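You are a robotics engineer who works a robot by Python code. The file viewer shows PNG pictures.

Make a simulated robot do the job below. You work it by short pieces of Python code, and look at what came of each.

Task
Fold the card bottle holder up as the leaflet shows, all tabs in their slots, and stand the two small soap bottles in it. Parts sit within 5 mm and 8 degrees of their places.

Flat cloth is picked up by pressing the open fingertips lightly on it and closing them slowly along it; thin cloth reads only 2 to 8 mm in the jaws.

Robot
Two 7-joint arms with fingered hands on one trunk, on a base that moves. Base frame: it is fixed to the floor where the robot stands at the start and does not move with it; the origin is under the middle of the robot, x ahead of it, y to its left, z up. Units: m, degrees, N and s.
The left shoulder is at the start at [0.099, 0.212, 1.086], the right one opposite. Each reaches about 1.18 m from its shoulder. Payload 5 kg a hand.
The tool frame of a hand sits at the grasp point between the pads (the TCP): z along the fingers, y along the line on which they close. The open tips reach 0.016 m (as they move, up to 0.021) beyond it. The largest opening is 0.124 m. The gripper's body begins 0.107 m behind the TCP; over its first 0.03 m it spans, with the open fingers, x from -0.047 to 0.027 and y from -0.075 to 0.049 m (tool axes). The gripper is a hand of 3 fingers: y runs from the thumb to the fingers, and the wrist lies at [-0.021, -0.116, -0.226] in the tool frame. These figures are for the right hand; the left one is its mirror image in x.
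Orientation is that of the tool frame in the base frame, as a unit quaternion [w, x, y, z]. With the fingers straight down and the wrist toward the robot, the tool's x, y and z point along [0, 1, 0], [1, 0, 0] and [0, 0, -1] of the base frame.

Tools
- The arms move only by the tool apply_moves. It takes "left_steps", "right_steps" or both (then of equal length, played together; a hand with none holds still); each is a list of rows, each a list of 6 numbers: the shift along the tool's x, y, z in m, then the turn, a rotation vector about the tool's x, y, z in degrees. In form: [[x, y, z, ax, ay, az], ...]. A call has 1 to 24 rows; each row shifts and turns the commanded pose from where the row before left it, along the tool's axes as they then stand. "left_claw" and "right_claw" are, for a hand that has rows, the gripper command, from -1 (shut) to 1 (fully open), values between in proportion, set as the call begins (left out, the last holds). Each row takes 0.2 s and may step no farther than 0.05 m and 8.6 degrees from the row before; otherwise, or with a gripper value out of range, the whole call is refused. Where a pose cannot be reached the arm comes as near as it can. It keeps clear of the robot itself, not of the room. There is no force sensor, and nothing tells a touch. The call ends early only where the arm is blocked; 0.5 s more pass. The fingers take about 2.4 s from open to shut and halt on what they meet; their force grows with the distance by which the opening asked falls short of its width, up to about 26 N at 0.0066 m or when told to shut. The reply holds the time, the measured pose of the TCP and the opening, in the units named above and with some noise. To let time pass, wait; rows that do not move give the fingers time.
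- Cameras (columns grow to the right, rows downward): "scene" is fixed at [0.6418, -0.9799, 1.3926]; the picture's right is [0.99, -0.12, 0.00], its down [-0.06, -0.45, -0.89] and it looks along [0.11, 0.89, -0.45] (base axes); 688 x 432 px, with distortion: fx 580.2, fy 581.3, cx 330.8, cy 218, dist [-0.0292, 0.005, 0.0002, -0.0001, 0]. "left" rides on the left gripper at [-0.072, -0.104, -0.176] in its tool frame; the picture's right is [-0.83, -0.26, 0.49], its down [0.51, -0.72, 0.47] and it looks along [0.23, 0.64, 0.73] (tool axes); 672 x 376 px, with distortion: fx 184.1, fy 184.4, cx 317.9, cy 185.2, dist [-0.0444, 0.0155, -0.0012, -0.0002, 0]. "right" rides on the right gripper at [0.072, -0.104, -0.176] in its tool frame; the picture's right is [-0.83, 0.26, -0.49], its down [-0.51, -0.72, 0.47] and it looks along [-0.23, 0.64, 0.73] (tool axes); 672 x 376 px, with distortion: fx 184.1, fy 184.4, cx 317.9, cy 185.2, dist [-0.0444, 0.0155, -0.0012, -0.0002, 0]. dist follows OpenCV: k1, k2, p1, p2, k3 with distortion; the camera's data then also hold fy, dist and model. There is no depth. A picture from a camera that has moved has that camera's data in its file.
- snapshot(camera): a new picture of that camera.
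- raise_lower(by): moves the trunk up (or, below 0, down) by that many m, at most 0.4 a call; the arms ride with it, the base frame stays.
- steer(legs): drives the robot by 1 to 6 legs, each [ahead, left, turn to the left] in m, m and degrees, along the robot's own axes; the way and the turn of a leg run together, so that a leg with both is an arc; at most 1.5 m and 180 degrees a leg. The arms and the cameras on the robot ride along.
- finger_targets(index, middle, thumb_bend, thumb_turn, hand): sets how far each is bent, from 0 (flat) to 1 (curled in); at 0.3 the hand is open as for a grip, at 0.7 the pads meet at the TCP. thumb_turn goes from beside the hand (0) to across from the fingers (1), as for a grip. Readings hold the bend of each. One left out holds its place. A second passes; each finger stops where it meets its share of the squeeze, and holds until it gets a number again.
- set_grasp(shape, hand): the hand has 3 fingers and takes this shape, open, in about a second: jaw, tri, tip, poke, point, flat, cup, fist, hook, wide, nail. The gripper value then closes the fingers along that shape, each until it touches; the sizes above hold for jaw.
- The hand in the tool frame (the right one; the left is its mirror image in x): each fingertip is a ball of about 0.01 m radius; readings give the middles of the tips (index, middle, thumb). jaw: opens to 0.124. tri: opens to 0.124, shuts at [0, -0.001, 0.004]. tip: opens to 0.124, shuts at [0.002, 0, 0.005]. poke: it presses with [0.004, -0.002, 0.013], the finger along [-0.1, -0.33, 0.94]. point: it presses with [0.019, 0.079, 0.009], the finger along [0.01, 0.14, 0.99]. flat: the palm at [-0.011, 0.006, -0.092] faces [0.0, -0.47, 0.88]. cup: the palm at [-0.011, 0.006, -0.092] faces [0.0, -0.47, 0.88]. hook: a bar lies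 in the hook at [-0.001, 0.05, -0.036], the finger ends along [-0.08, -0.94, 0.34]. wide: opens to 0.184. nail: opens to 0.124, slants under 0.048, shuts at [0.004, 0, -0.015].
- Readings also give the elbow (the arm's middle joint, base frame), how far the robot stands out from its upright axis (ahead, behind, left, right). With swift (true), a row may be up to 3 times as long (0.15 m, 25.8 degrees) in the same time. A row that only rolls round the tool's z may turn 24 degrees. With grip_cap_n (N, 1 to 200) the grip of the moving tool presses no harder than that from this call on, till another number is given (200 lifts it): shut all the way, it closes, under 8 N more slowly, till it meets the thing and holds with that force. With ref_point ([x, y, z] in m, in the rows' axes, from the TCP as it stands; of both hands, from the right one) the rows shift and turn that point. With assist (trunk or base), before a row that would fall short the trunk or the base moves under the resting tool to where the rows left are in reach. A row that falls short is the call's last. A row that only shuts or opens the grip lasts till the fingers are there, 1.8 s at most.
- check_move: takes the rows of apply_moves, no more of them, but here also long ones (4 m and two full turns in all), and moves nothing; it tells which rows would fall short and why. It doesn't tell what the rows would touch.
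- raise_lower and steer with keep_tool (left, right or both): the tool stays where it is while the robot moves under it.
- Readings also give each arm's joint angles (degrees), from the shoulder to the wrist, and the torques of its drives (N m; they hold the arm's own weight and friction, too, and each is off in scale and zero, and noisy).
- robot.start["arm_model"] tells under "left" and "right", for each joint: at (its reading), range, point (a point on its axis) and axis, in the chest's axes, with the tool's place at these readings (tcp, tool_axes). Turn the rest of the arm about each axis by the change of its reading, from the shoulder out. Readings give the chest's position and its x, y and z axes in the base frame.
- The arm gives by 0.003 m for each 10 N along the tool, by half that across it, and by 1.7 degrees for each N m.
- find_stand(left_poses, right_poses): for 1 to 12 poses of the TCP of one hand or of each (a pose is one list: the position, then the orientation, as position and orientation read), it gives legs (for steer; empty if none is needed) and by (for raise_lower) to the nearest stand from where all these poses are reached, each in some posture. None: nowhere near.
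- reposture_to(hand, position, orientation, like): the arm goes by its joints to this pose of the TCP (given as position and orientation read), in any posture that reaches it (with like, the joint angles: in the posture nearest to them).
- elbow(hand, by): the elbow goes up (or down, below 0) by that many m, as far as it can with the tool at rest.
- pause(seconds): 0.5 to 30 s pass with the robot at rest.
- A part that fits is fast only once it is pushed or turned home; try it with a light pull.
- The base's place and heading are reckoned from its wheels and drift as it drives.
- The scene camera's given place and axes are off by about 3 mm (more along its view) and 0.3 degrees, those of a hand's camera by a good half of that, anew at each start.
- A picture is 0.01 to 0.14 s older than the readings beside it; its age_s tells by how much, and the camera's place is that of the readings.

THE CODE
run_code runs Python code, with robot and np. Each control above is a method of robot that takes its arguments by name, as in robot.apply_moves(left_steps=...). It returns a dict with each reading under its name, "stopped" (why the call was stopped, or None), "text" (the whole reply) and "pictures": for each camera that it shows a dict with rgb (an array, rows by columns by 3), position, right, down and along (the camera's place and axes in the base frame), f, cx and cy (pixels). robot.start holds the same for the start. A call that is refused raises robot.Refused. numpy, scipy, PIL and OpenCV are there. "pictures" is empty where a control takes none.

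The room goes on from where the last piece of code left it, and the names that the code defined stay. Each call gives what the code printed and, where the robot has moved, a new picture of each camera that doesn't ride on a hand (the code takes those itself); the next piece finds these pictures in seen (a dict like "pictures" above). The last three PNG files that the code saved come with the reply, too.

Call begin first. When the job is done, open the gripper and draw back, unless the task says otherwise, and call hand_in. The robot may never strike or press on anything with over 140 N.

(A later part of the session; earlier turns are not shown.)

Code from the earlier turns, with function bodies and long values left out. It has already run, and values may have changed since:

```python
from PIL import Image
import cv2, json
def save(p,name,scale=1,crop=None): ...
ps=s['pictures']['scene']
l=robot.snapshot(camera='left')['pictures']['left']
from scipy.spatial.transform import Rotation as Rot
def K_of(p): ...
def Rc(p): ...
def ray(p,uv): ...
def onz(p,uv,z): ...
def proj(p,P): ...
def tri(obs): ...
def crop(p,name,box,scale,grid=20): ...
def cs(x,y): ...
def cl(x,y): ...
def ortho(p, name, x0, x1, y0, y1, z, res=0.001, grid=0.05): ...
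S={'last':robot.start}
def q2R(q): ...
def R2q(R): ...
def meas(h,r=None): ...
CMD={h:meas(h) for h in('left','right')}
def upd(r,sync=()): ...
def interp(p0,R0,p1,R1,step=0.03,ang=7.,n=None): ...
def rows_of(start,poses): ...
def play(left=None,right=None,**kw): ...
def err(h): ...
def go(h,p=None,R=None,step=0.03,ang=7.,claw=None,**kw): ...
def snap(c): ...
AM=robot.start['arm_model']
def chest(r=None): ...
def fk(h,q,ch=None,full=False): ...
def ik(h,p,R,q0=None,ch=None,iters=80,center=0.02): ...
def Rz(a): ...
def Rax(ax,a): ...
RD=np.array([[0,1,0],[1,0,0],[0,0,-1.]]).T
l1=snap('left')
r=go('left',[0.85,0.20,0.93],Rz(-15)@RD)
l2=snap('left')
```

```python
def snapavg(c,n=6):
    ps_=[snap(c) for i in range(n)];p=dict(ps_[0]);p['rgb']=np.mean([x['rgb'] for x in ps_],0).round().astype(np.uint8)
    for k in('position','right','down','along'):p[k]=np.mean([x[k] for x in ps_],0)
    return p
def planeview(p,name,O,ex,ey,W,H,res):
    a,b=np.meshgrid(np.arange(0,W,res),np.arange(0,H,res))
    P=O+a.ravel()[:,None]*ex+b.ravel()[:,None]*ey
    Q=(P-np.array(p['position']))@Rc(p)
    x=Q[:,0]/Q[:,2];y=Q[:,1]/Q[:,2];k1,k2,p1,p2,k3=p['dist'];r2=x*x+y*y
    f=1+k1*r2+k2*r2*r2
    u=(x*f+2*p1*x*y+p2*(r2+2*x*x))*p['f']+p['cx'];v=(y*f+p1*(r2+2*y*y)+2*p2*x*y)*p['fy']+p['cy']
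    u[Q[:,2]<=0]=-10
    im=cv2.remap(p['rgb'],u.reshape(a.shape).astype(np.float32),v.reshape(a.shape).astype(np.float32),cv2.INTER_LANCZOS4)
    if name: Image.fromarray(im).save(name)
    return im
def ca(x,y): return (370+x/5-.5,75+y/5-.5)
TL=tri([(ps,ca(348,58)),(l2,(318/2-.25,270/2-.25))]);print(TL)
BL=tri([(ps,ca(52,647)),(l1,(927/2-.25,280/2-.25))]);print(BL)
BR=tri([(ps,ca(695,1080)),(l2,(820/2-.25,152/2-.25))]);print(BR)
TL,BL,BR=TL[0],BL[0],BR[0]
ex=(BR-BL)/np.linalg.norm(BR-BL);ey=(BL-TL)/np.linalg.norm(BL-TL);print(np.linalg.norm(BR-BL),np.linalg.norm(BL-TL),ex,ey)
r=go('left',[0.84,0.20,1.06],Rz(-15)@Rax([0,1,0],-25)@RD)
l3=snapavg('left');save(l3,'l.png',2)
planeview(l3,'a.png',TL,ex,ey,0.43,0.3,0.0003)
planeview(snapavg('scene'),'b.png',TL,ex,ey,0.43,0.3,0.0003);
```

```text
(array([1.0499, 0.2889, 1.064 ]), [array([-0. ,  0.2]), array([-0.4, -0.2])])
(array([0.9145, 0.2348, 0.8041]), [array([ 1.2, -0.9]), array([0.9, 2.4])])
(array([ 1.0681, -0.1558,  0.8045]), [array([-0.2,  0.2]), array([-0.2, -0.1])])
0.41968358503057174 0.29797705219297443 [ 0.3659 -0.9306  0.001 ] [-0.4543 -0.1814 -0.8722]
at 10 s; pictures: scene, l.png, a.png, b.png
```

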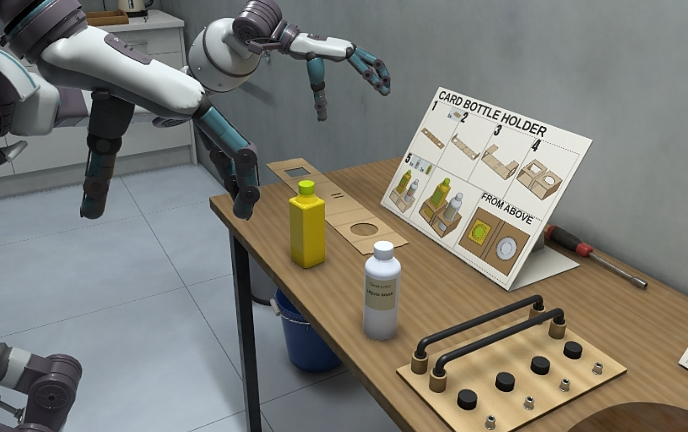

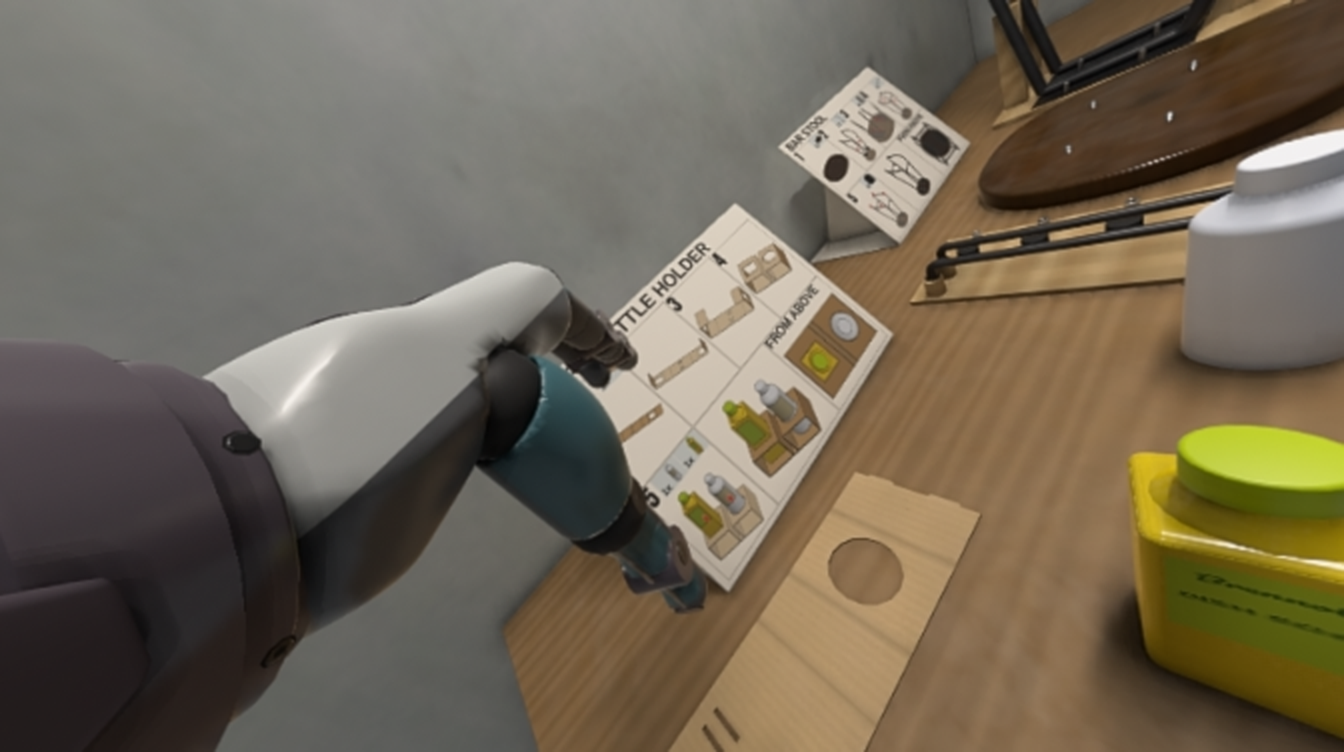

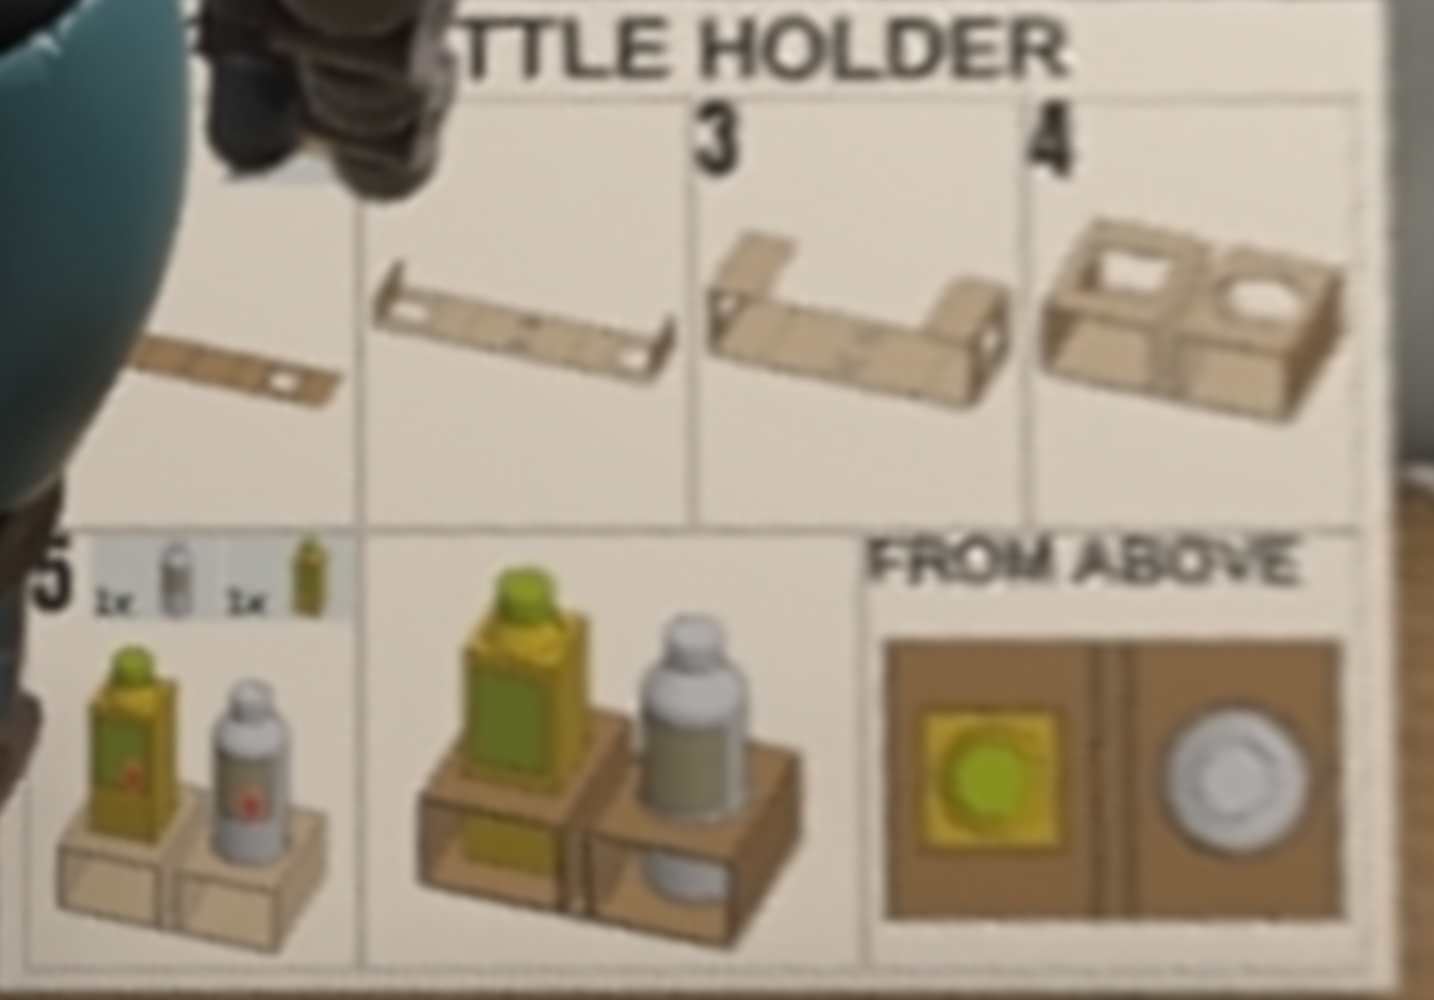

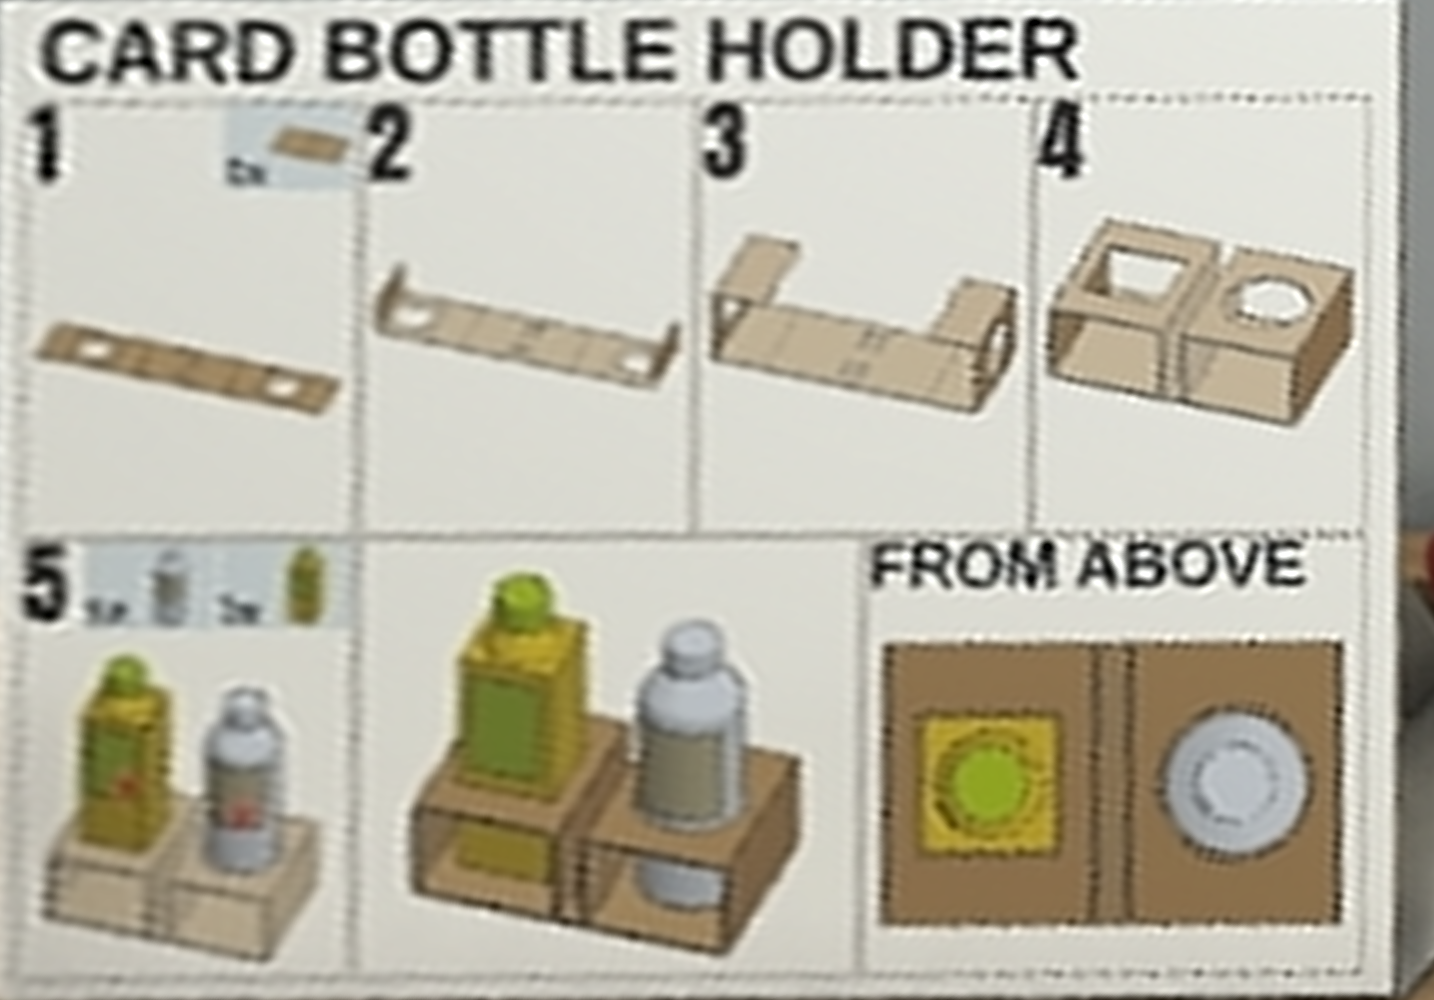

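```python
r=go('left',[0.72,0.42,1.05],Rz(20)@RD)
r=go('right',[0.72,-0.30,1.12])
ims=[]
def shot(lbl):
    p=snap('scene');pp,RR=meas('right')
    # side view in the tool's y-z plane (x=0)
    im=planeview(p,None,pp+RR@np.array([0,-0.25,-0.28]),RR[:,1],RR[:,2],0.42,0.32,0.001)
    im=im.copy()
    for y in np.arange(-0.25,0.17,0.05):
        for z in np.arange(-0.25,0.04,0.05):
            cv2.circle(im,(int(round((y+0.25)*1000)),int(round((z+0.28)*1000))),3 if abs(y)+abs(z)<1e-6 else 1,(255,0,0),-1)
    cv2.putText(im,lbl,(5,310),0,0.6,(255,255,0),2);ims.append(im)
    print(lbl,S['last']['right_bend'],S['last']['right_fingertips'],S['last']['right_grip_width'])
shot('jaw')
r=go('right',claw=-1);shot('jaw shut')
for sh in('poke','point','tip','nail'):
    upd(robot.set_grasp(shape=sh,hand='right'))
    if sh in('tip','nail'): go('right',claw=-1)
    upd(robot.pause(seconds=0.5));shot(sh)
upd(robot.set_grasp(shape='jaw',hand='right'))
upd(robot.finger_targets(index=0.0,middle=1,thumb_bend=1,thumb_turn=1,hand='right'));upd(robot.pause(seconds=2));shot('idx0')
upd(robot.finger_targets(index=0.15,middle=0.15,thumb_bend=0.0,thumb_turn=0,hand='right'));upd(robot.pause(seconds=2));shot('.15')
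upd(robot.set_grasp(shape='jaw',hand='right'));go('right',claw=-0.5);shot('jaw -0.5')
Image.fromarray(np.vstack([np.hstack(ims[i:i+3]) for i in(0,3,6)])).save('a.png')
```

```text
jaw [0.3, 0.3, 0.3, 0.97] [[0.0093, 0.0713, 0.0042], [-0.0164, 0.0726, 0.0043], [0.0, -0.0721, 0.0021]] 0.1237
jaw shut [0.71, 0.71, 0.7, 1.0] [[0.0085, 0.0064, 0.0053], [-0.0152, 0.0043, 0.0039], [0.0, -0.0077, 0.0023]] 0.0
poke [0.71, 0.93, 1.0, 0.99] [[0.0041, 0.002, 0.0039], [-0.0132, -0.0037, -0.0574], [0.0096, -0.003, -0.0492]] 0.0
point [0.29, 1.0, 1.0, 0.87] [[0.0193, 0.0762, 0.0001], [-0.0132, -0.0078, -0.069], [0.0234, 0.0369, -0.0316]] 0.1191
tip [0.7, 0.97, 0.71, 1.0] [[0.0048, 0.0036, 0.0053], [-0.0133, -0.0046, -0.0637], [-0.0013, -0.0094, 0.003]] 0.0002
nail [0.76, 0.96, 0.55, 1.0] [[0.0069, 0.005, -0.0151], [-0.0133, -0.0036, -0.0623], [0.0034, -0.0096, -0.0166]] 0.0001
idx0 [0.08, 0.94, 1.0, 0.92] [[0.015, 0.1065, -0.0159], [-0.0139, -0.02, -0.0574], [0.0163, 0.0433, -0.0432]] 0.0531
.15 [0.16, 0.25, 0.04, 0.38] [[0.0115, 0.0971, -0.0105], [-0.0149, 0.0828, -0.0006], [0.1042, -0.0837, -0.0516]] 0.1924
jaw -0.5 [0.6, 0.6, 0.61, 1.0] [[0.0079, 0.0249, 0.0051], [-0.0152, 0.0248, 0.0055], [0.0001, -0.0269, 0.0037]] 0.0293
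at 47 s; pictures: scene, a.png
```

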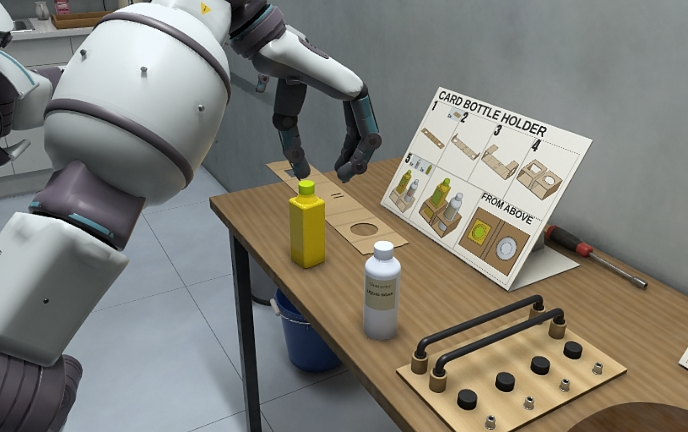

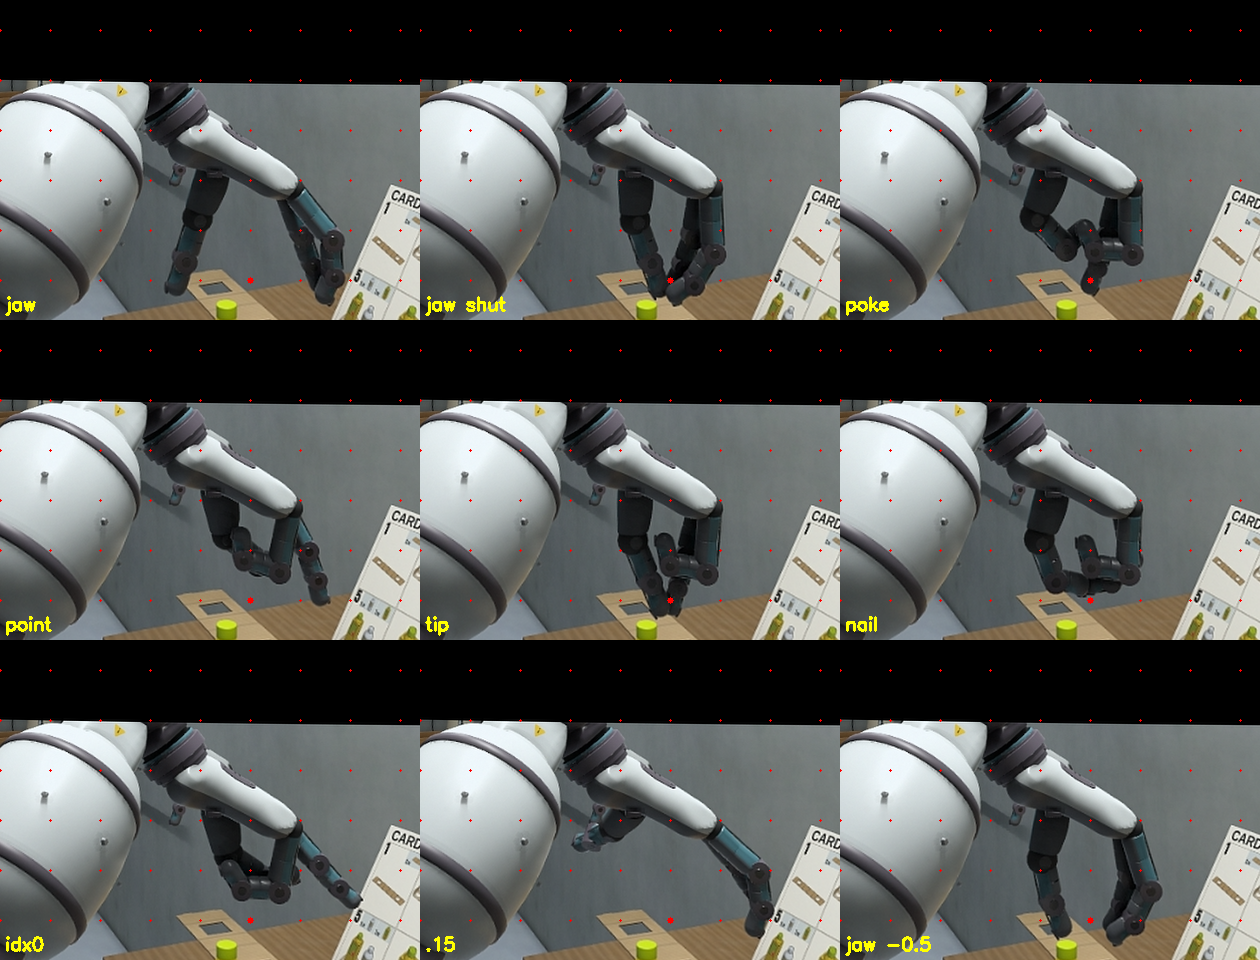

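```python
go('right',[0.55,-0.48,1.13],claw=1)
for P,hd in (([0.7213,0.0023,1.06],-60),([0.7213,0.0023,0.91],-60),([0.92,0.385,0.91],21),([0.92,0.385,1.0],21)):
    print(ik('left',np.array(P),Rz(hd)@RD))
go('left',[0.72,0.2,1.08],Rz(-20)@RD)
go('left',[0.7213,0.10,1.06],Rz(-45)@RD)
l4=snapavg('left',3);save(l4,'l.png',2)
go('left',[0.7213,0.0023,1.04],Rz(-60)@RD)
l5=snapavg('left',3);save(l5,'a.png',2)
print(S['last']['left_joint angles'],err('left'))
```

```text
(array([114.929 ,  31.1201, -49.5812, 103.9093,  82.9335, -89.0176,   7.0861]), np.float64(1.1774079831208771e-05), np.float64(0.002505060514688928))
(array([103.0369,  34.9158, -54.1726, 108.9117,  74.7402, -79.3484,   4.7495]), np.float64(4.710823708324582e-06), np.float64(0.0010173430770888706))
(array([105.2629,  47.3455, -51.3893,  85.6355,  45.1533, -86.3752,  46.9221]), np.float64(6.948216209867416e-06), np.float64(0.0013708349900261143))
(array([112.5916,  45.815 , -50.6006,  83.3136,  47.5381, -92.3896,  44.0038]), np.float64(1.1160011881738987e-05), np.float64(0.0017371760218562256))
[110.9, 29.7, -46.4, 105.1, 79.4, -91.3, 6.8] (array([-1.4,  1. , -0.5]), 0.5)
at 55 s; pictures: scene, l.png, a.png
```

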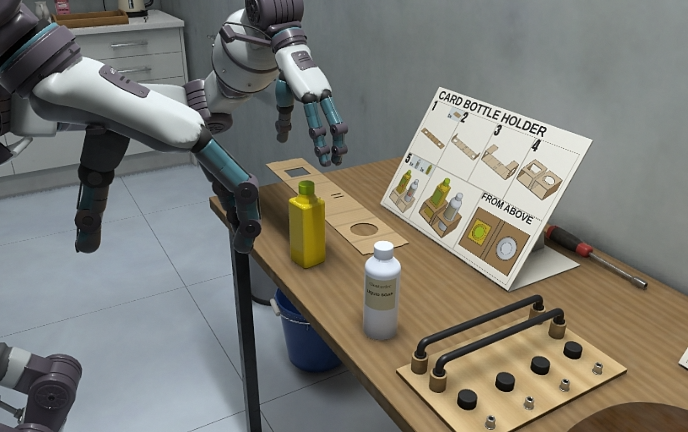

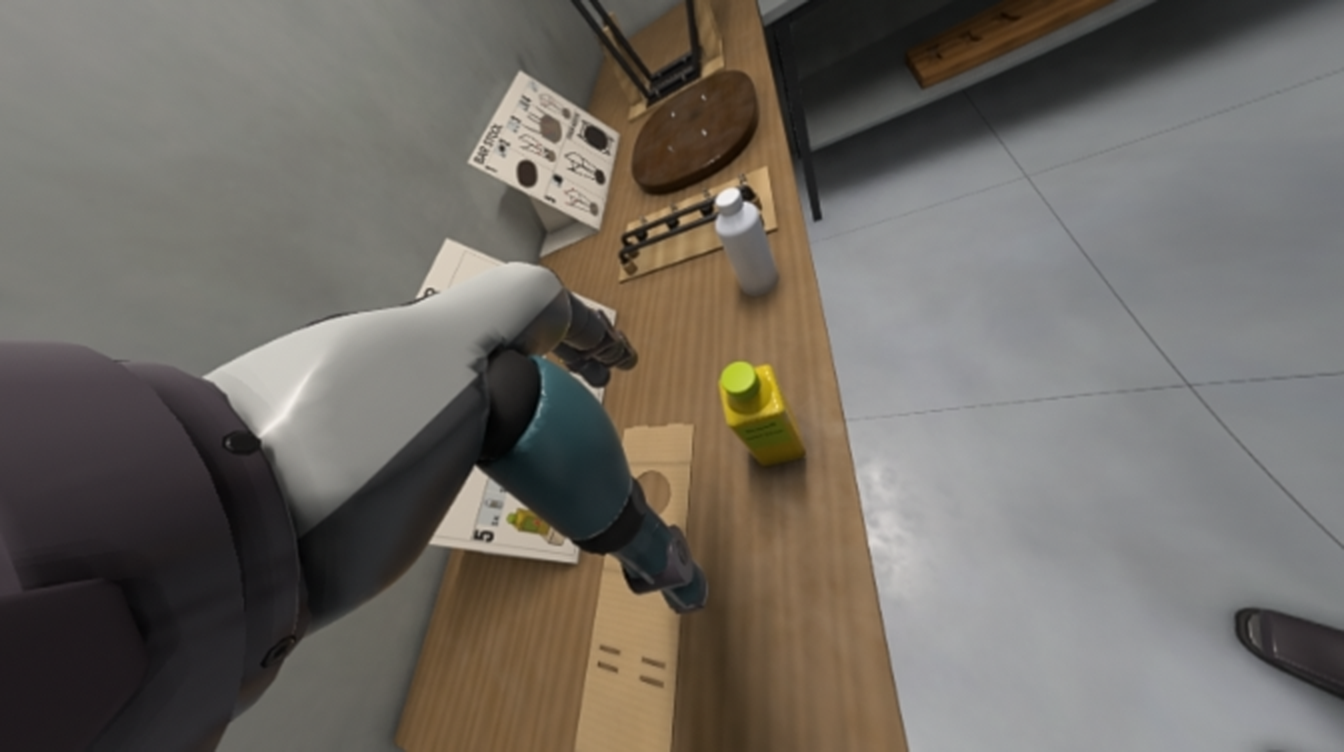

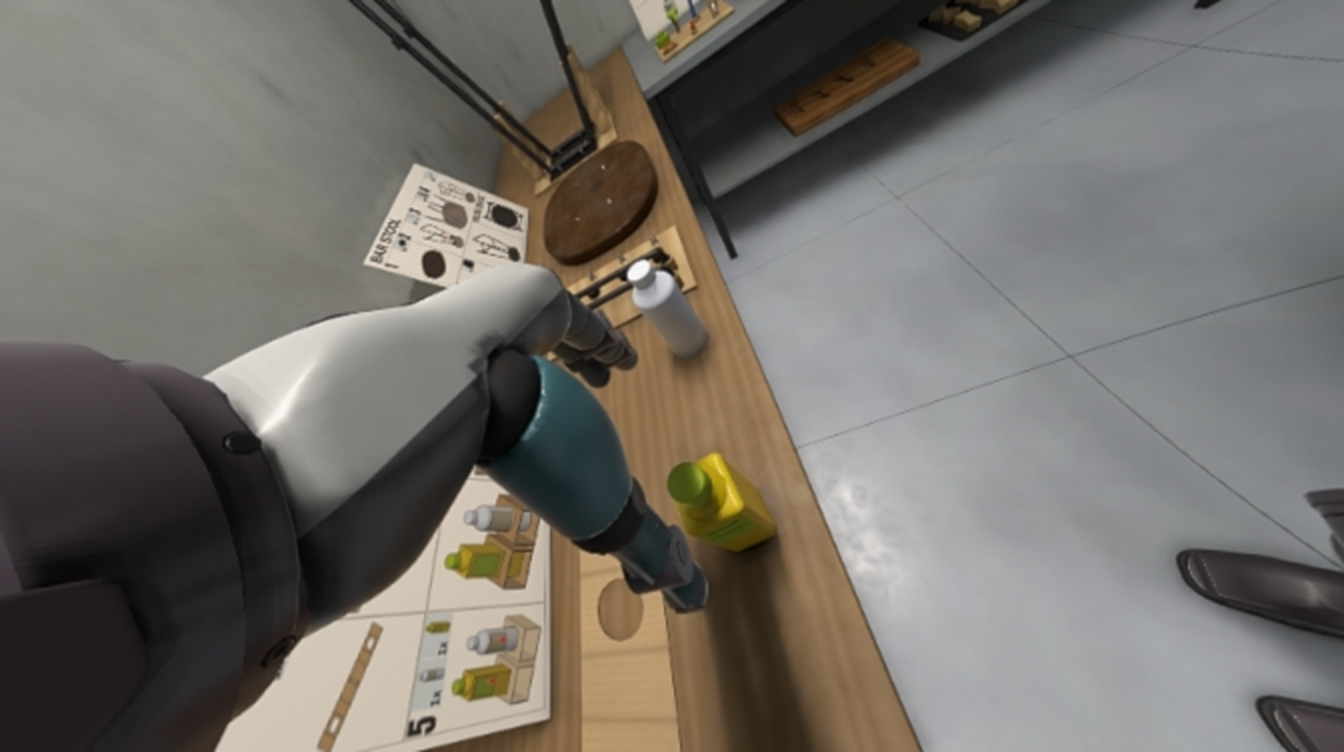

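```python
from PIL import ImageDraw
def overlay(p,segs,box=None,scale=4,pad=15,col=(255,0,0),size=None):
    pts=np.vstack([proj(p,s) for s in segs])
    if box is None:
        box=[int(max(0,pts[:,0].min()-pad)),int(max(0,pts[:,1].min()-pad)),int(min(p['rgb'].shape[1],pts[:,0].max()+pad)),int(min(p['rgb'].shape[0],pts[:,1].max()+pad))]
    if size: scale=min(size[0]/(box[2]-box[0]),size[1]/(box[3]-box[1]))
    im=Image.fromarray(p['rgb']).crop(box);im=im.resize((int(im.width*scale),int(im.height*scale)),Image.BICUBIC);d=ImageDraw.Draw(im)
    for s in segs:
        s=np.array(s);q=np.vstack([np.linspace(s[i],s[i+1],8) for i in range(len(s)-1)])
        uv=(proj(p,q)+0.5-np.array(box[:2]))*scale
        d.line([tuple(x) for x in uv],fill=col,width=1)
    return im
def tile(ims,name,cols=2):
    w=max(i.width for i in ims);h=max(i.height for i in ims);rows=(len(ims)+cols-1)//cols
    o=Image.new('RGB',(w*cols,h*rows))
    for k,i in enumerate(ims):o.paste(i,((k%cols)*w,(k//cols)*h))
    o.save(name)
def circ(c,r,n=24): return [np.array(c)+r*np.array([np.cos(t),np.sin(t),0]) for t in np.linspace(0,2*np.pi,n+1)]
def ybottle(c,hd,z0=0.80,w=0.052,h=0.135,H=0.167,R=None):
    R=Rz(hd) if R is None else R
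    O=np.array([c[0],c[1],z0])
    cs_=[np.array([a*w/2,b*w/2,0]) for a,b in((1,1),(1,-1),(-1,-1),(-1,1),(1,1))]
    segs=[[O+R@x for x in cs_],[O+R@(x+[0,0,h]) for x in cs_]]+[[O+R@x,O+R@(x+[0,0,h])] for x in cs_[:4]]
    segs.append([O+R@x for x in circ([0,0,H],0.0145)])
    return segs
print(tri([(l4,(739/2-.25,378/2-.25)),(l5,(686/2-.25,482/2-.25)),(l,cl(888,92)),(l3,(1275/2-.25,458/2-.25))]))
sg=ybottle([0.721,0.0023],30)
tile([overlay(p,sg,size=(450,450)) for p in(l4,l5,l2,l,ps,l3)],'a.png',3)
```

```text
(array([0.7177, 0.0071, 0.9723]), [array([-0.5, -0.7]), array([-0.3,  0.9]), array([0.2, 1.3]), array([ 0.9, -2. ])])
at 55 s; pictures: a.png
```

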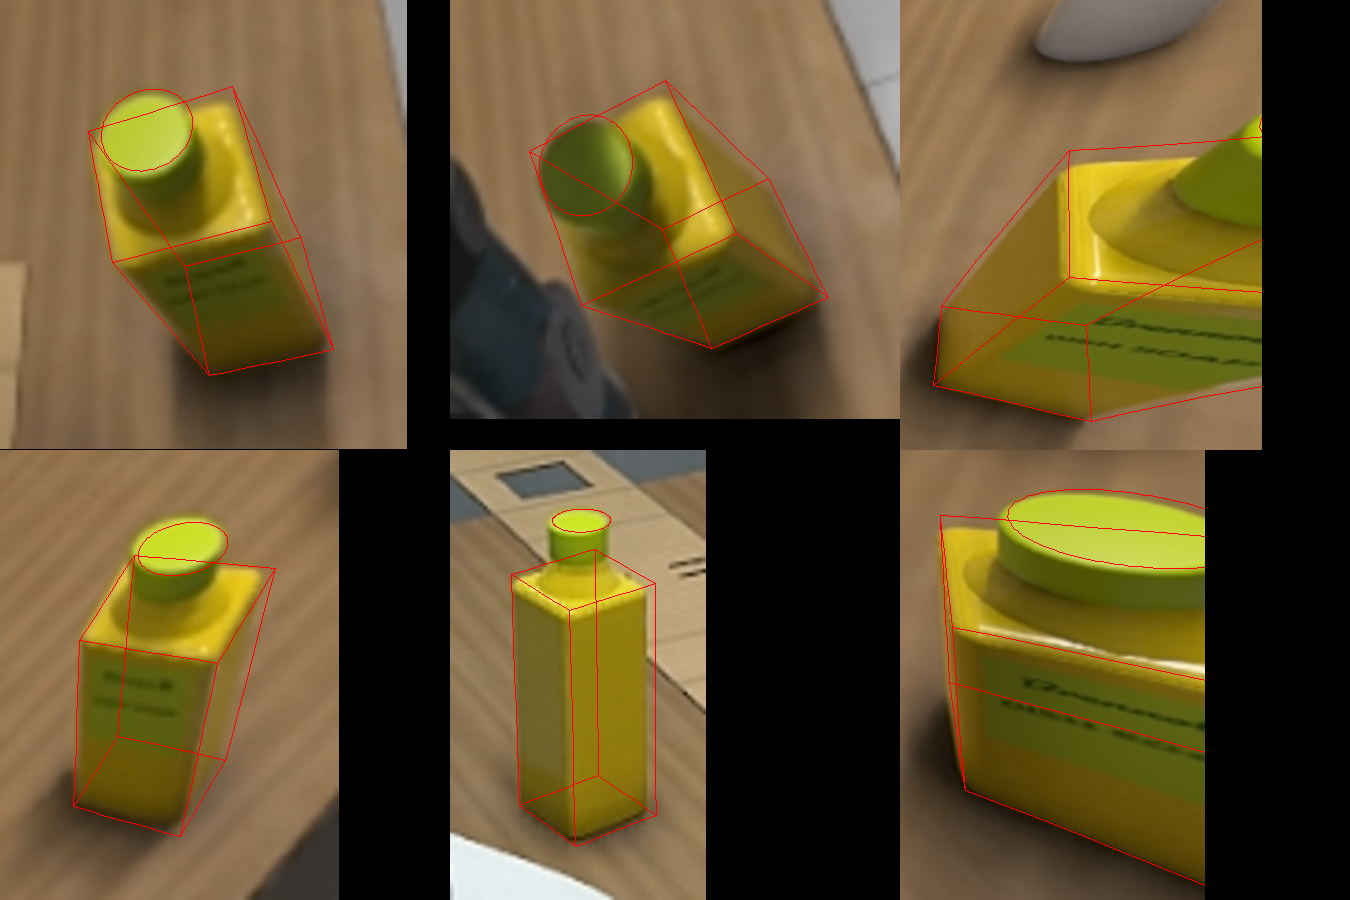

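```python
go('left',[0.720,0.004,1.0],claw=0.5)
go('left',[0.720,0.004,0.912],step=0.015)
print(err('left'))
r=go('left',claw=-1)
r=upd(robot.pause(seconds=0.5))
print(r['left_grip_width'],r['left_fingertips'],err('left'))
go('left',[0.720,0.004,0.96],step=0.012)
r=S['last'];print(r['left_grip_width'],r['left_fingertips'],err('left'))
p=snap('left');save(p,'l.png',2)
```

```text
(array([ 1. ,  0.1, -0.8]), 0.4)
0.0453 [[-0.0088, 0.032, 0.0054], [0.015, 0.0319, 0.0045], [0.0004, -0.0342, 0.0028]] (array([ 1. ,  0.1, -0.6]), 0.4)
0.0444 [[-0.0091, 0.0314, 0.0047], [0.015, 0.0318, 0.0047], [-0.0005, -0.0352, 0.0037]] (array([ 0.6,  1.6, -1.2]), 0.4)
at 65 s; pictures: scene, l.png
```

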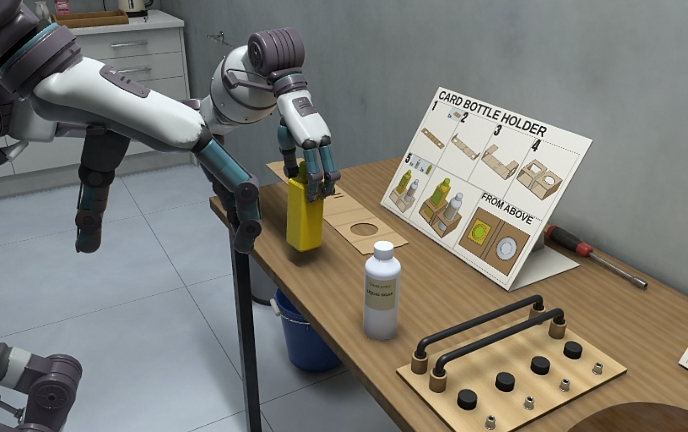

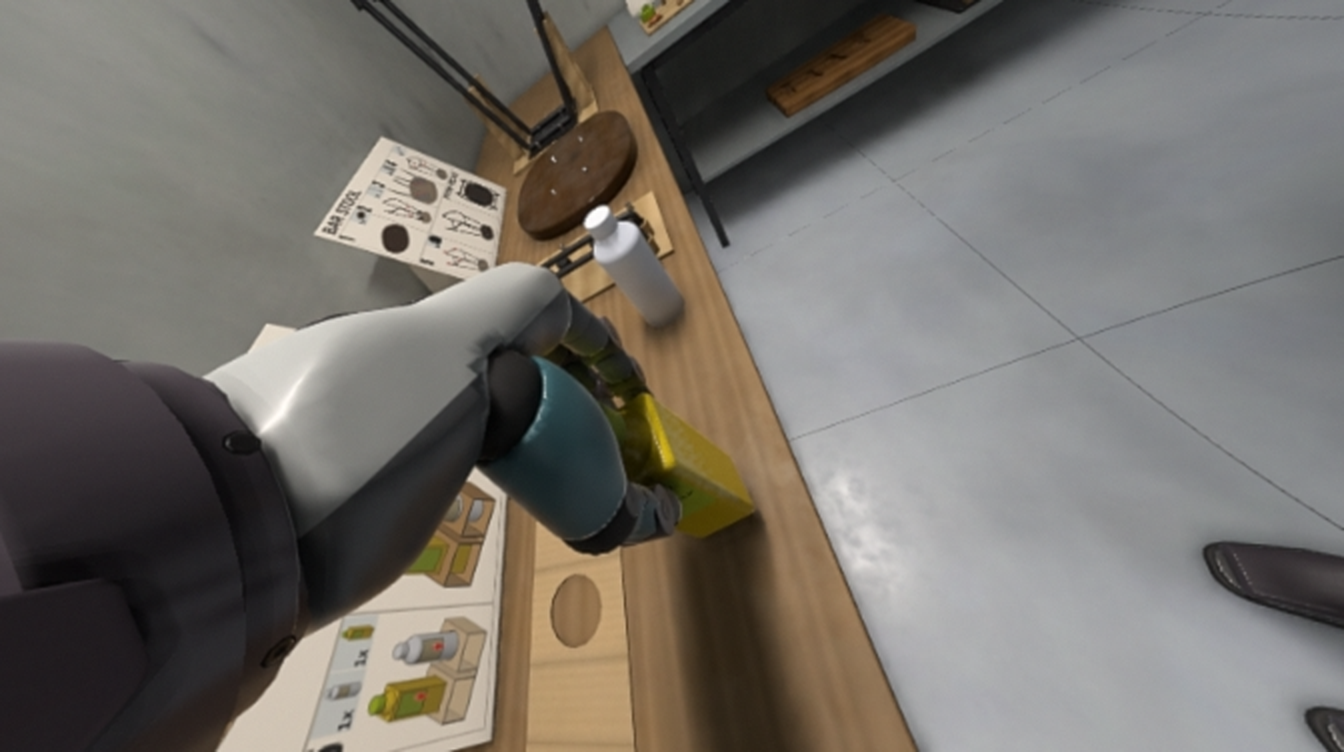

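```python
TO=np.array([0.51,0.335,0]);TA=np.array([0.933,0.358,0]);TB=np.array([-0.358,0.933,0])
def T(a,b,z): return TO+a*TA+b*TB+np.array([0,0,z])
go('left',[0.73,0.30,0.97],Rz(0)@RD,step=0.025,ang=5)
go('left',T(0.375,-0.09,0.96),Rz(21)@RD,step=0.025,ang=5)
go('left',T(0.375,-0.09,0.925),step=0.01)
r=S['last'];print(r['left_grip_width'],r['left_fingertips'],err('left'),r['chest position'])
p=snap('left');pp,RR=meas('left')
sg=ybottle(pp,21,z0=pp[2]-0.112,w=0.048)
tile([overlay(x,sg,size=(600,600)) for x in(p,snap('scene'))],'a.png')
```

```text
0.0435 [[-0.0074, 0.0318, 0.0048], [0.0152, 0.032, 0.005], [0.0002, -0.034, 0.0026]] (array([-0.2,  0.7, -0.3]), 0.4) [0.0834, -0.0006, 1.0987]
at 74 s; pictures: scene, a.png
```

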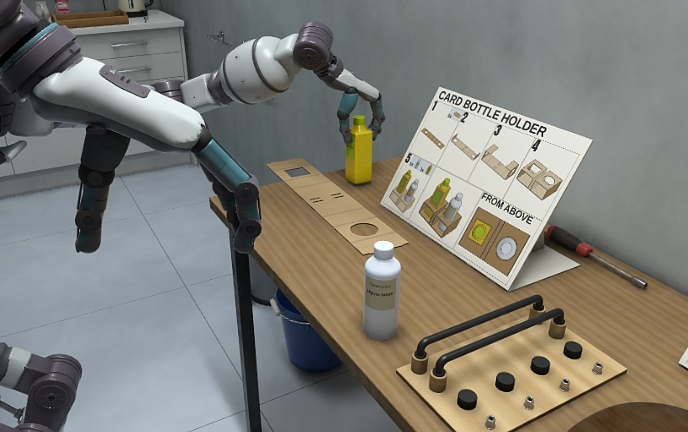

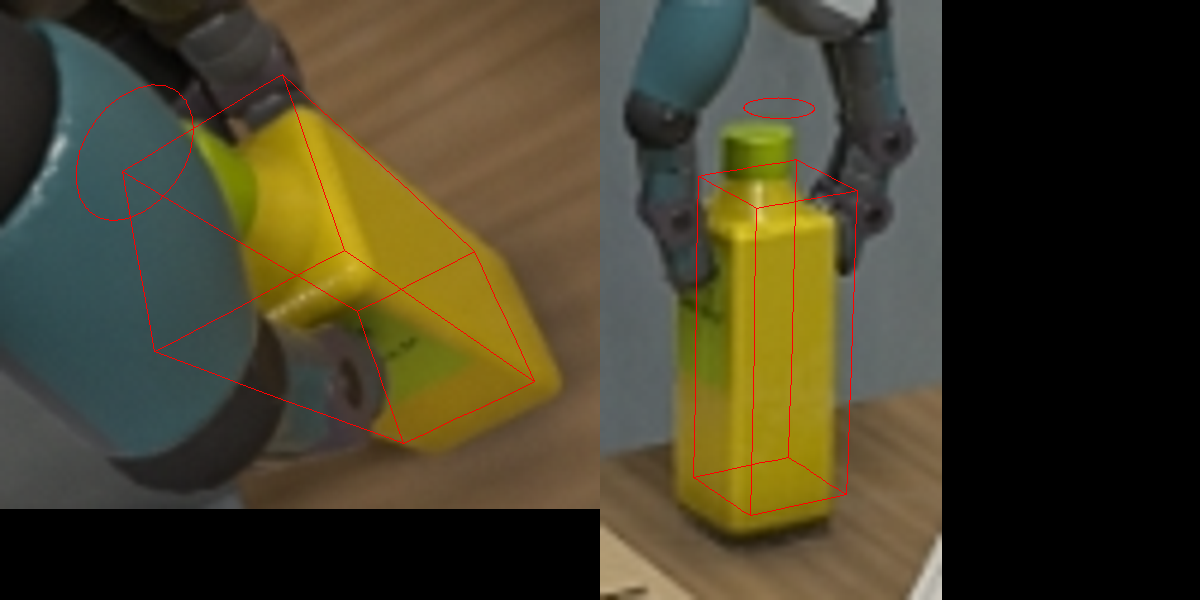

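```python
go('left',T(0.375,-0.09,0.920),step=0.003)
r=S['last'];print(r['left_grip_width'],r['left_fingertips'],err('left'),r['left_joint torques'])
p=snap('left');pp,RR=meas('left')
sg=ybottle(pp,21,z0=0.80,w=0.048)
tile([overlay(x,sg,size=(600,600)) for x in(p,snap('scene'))],'a.png')
```

```text
0.0435 [[-0.0074, 0.0318, 0.0048], [0.0152, 0.032, 0.005], [-0.0007, -0.0355, 0.0031]] (array([0.4, 0.9, 3.1]), 0.5) [40.49, 7.03, 14.91, 5.91, -0.86, 1.49, 0.41]
at 77 s; pictures: scene, a.png
```

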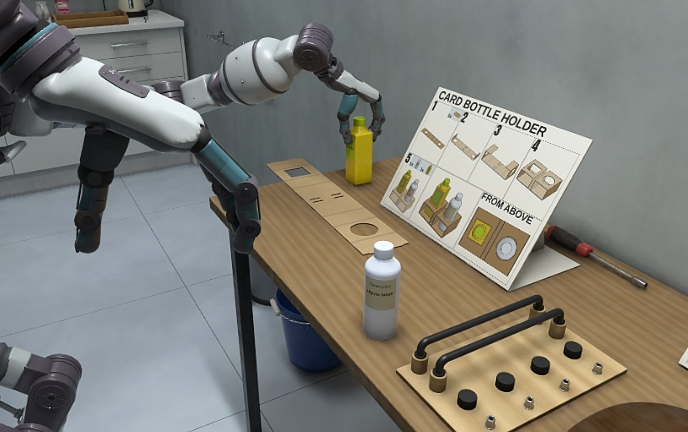

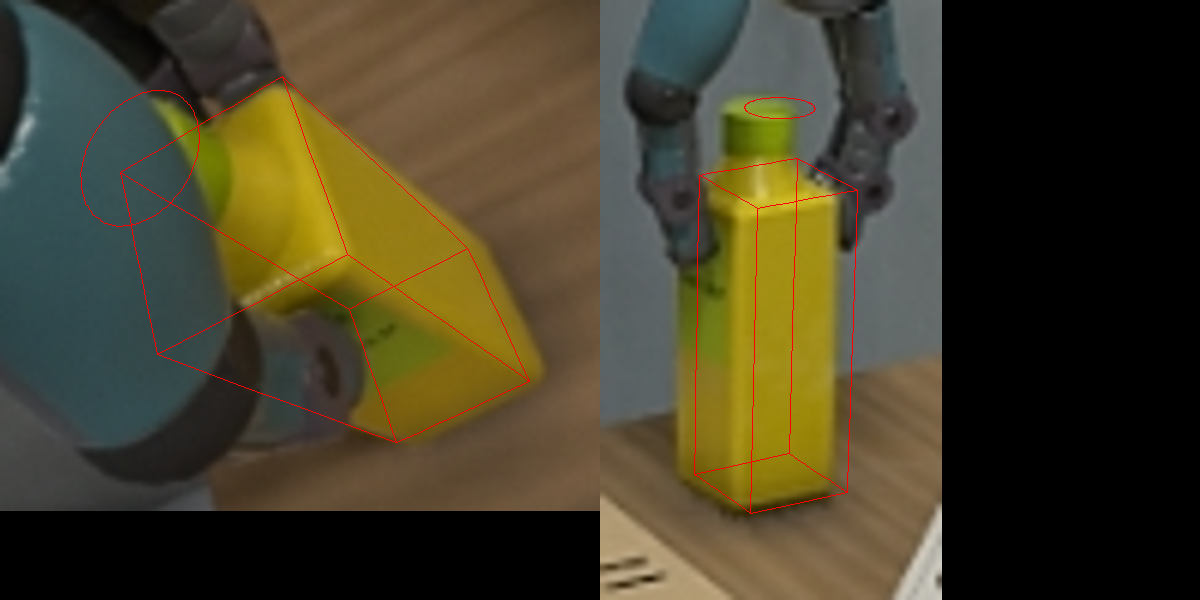

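```python
go('left',T(0.375,-0.09,0.922),step=0.003)
go('left',claw=0.6)
go('left',T(0.375,-0.09,1.02),step=0.02)
go('left',T(0.20,-0.05,1.02))
l6=snapavg('left',3);save(l6,'l.png',2)
```

```text
at 85 s; pictures: scene, l.png
```

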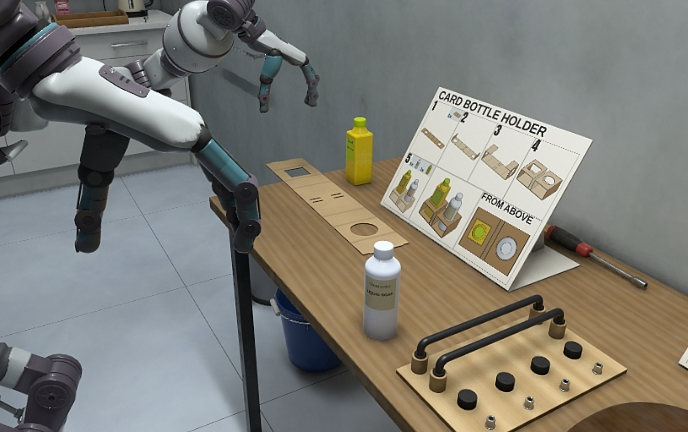

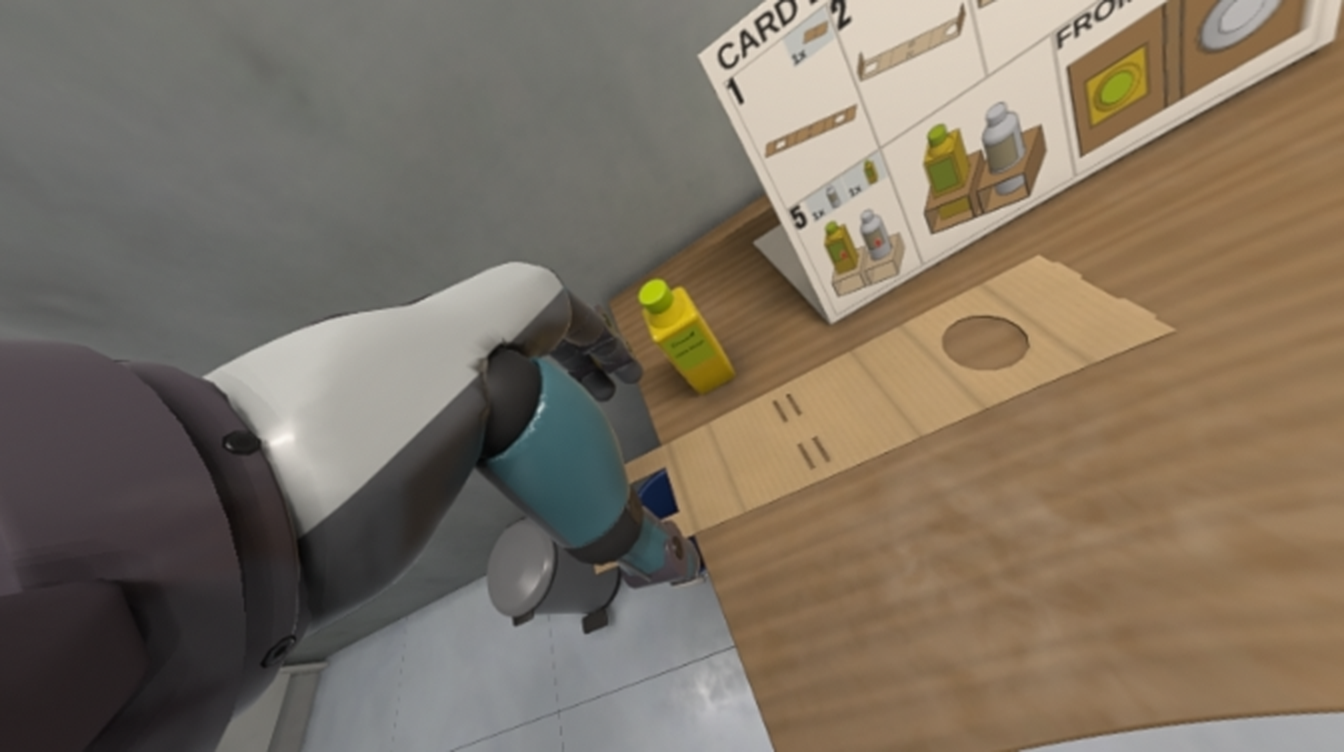

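```python
def tips(h,r=None):
    r=r or S['last'];p,R=meas(h,r);return np.array(r[h+'_fingertips'])@R.T+p
def status(h):
    r=S['last'];print(h,'cmd',CMD[h][0],'err',*err(h),'tipz',tips(h)[:,2],'tq',r[h+'_joint torques'])
Cc=np.array([0.7975,0.2895,0])
Rg=Rz(-71)@RD@Rax([1,0,0],-1.0)
print(ik('left',Cc+[0,0,0.82],Rg),ik('left',T(0.033,-0.23,0.82),Rg))
go('left',Cc+[0,0,0.93],Rg,claw=0.85)
go('left',Cc+[0,0,0.84],step=0.02)
l7=snapavg('left',3);save(l7,'l.png',2)
print(S['last']['left_fingertips'])
for z in np.arange(0.826,0.8135,-0.002):
    go('left',Cc+[0,0,z],step=0.005);status('left')
    if err('left')[0][2]>2.2:break
```

```text
(array([ 92.6559,  50.9309, -44.7096,  88.4525,  94.5713, -78.6843, -43.6624]), np.float64(4.061591589425232e-05), np.float64(0.006425198666642307)) (array([ 86.4245,  54.5859, -47.6079, 122.0436,  84.4315, -71.1606, -14.2969]), np.float64(4.165648157199939e-06), np.float64(0.0005027953000057318))
[[-0.0079, 0.0677, 0.0048], [0.0152, 0.0658, 0.005], [-0.0001, -0.0681, 0.0027]]
left cmd [0.7975 0.2895 0.826 ] err [-0.5  0.3  1.5] 0.2 tipz [0.8238 0.8237 0.8237] tq [38.93, 10.22, 14.64, 6.6, 0.53, 1.29, 0.39]
left cmd [0.7975 0.2895 0.824 ] err [0.5 0.8 2.8] 0.2 tipz [0.8231 0.823  0.823 ] tq [40.13, 10.04, 14.83, 7.72, 0.47, 1.25, 0.19]
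at 95 s; pictures: scene, l.png
```

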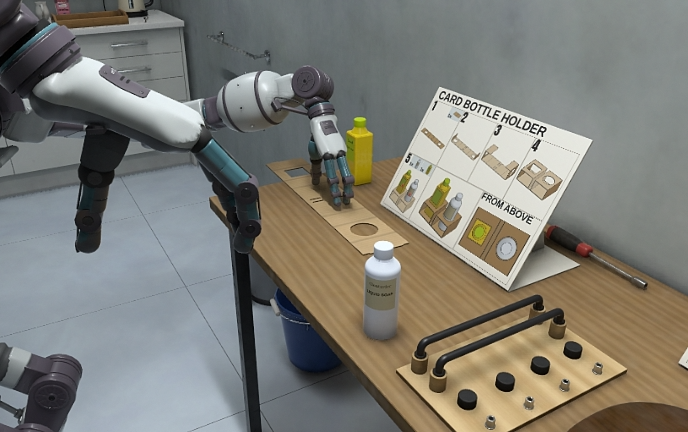

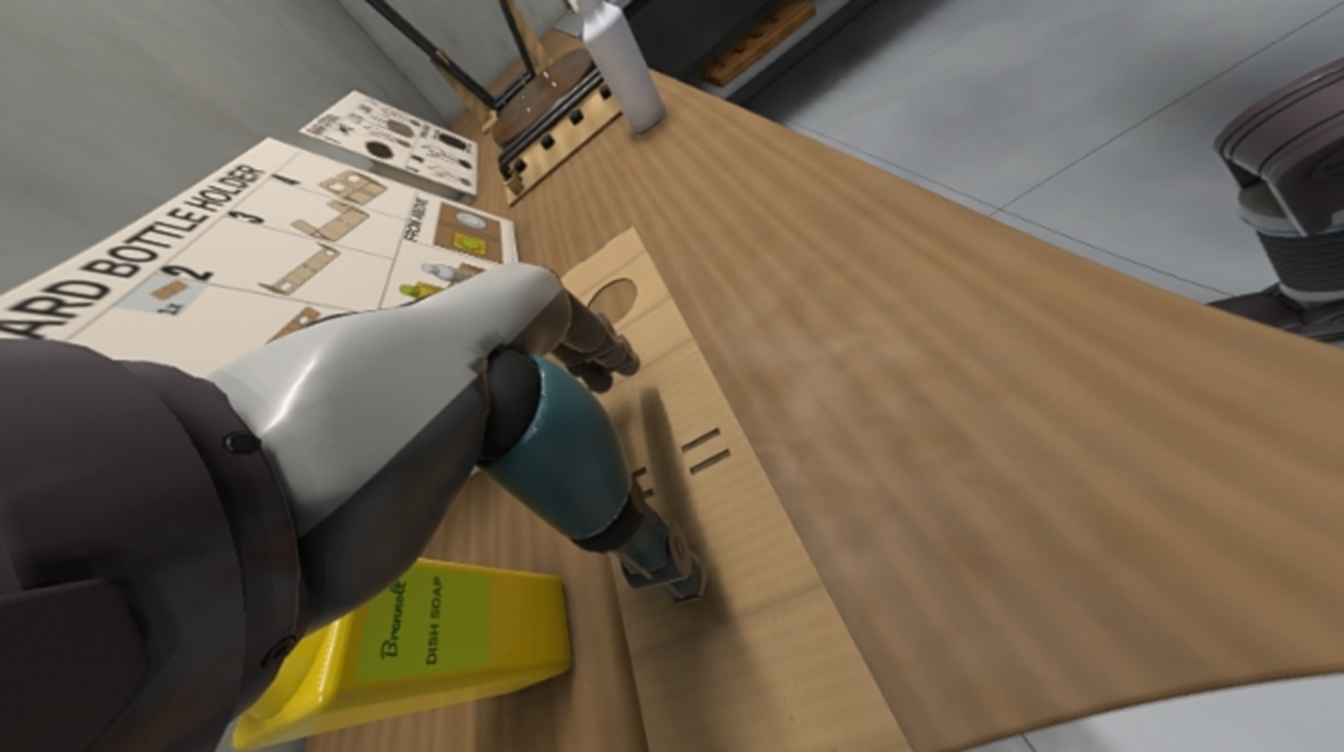

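```python
for z in np.arange(0.822,0.8135,-0.002):
    go('left',Cc+[0,0,z],step=0.005);status('left')
    if err('left')[0][2]>4.2:break
print(S['last']['left_fingertips'])
p=snap('left');save(p,'l.png',2)
```

```text
left cmd [0.7975 0.2895 0.822 ] err [0.8 1.3 1.8] 0.2 tipz [0.8201 0.82   0.82  ] tq [38.19, 9.42, 15.25, 6.92, 0.6, 1.41, 0.37]
left cmd [0.7975 0.2895 0.82  ] err [-0.5  1.7  1.5] 0.2 tipz [0.8178 0.8177 0.8177] tq [37.93, 9.64, 15.14, 6.95, 0.6, 1.37, 0.25]
left cmd [0.7975 0.2895 0.818 ] err [-0.2  0.5  2.3] 0.2 tipz [0.8166 0.8165 0.8165] tq [37.99, 9.34, 15.01, 7.47, 0.57, 1.36, 0.32]
left cmd [0.7975 0.2895 0.816 ] err [-0.5  1.7  1.3] 0.3 tipz [0.8139 0.8137 0.8132] tq [36.85, 10.72, 14.19, 7.31, 0.51, 1.15, 0.19]
left cmd [0.7975 0.2895 0.814 ] err [-0.6  1.6  2.9] 0.5 tipz [0.8136 0.8135 0.8126] tq [35.03, 9.7, 13.37, 7.15, 0.17, 0.98, 0.3]
[[-0.0079, 0.0677, 0.0048], [0.0155, 0.0666, 0.005], [-0.0001, -0.0681, 0.0027]]
at 99 s; pictures: scene, l.png
```

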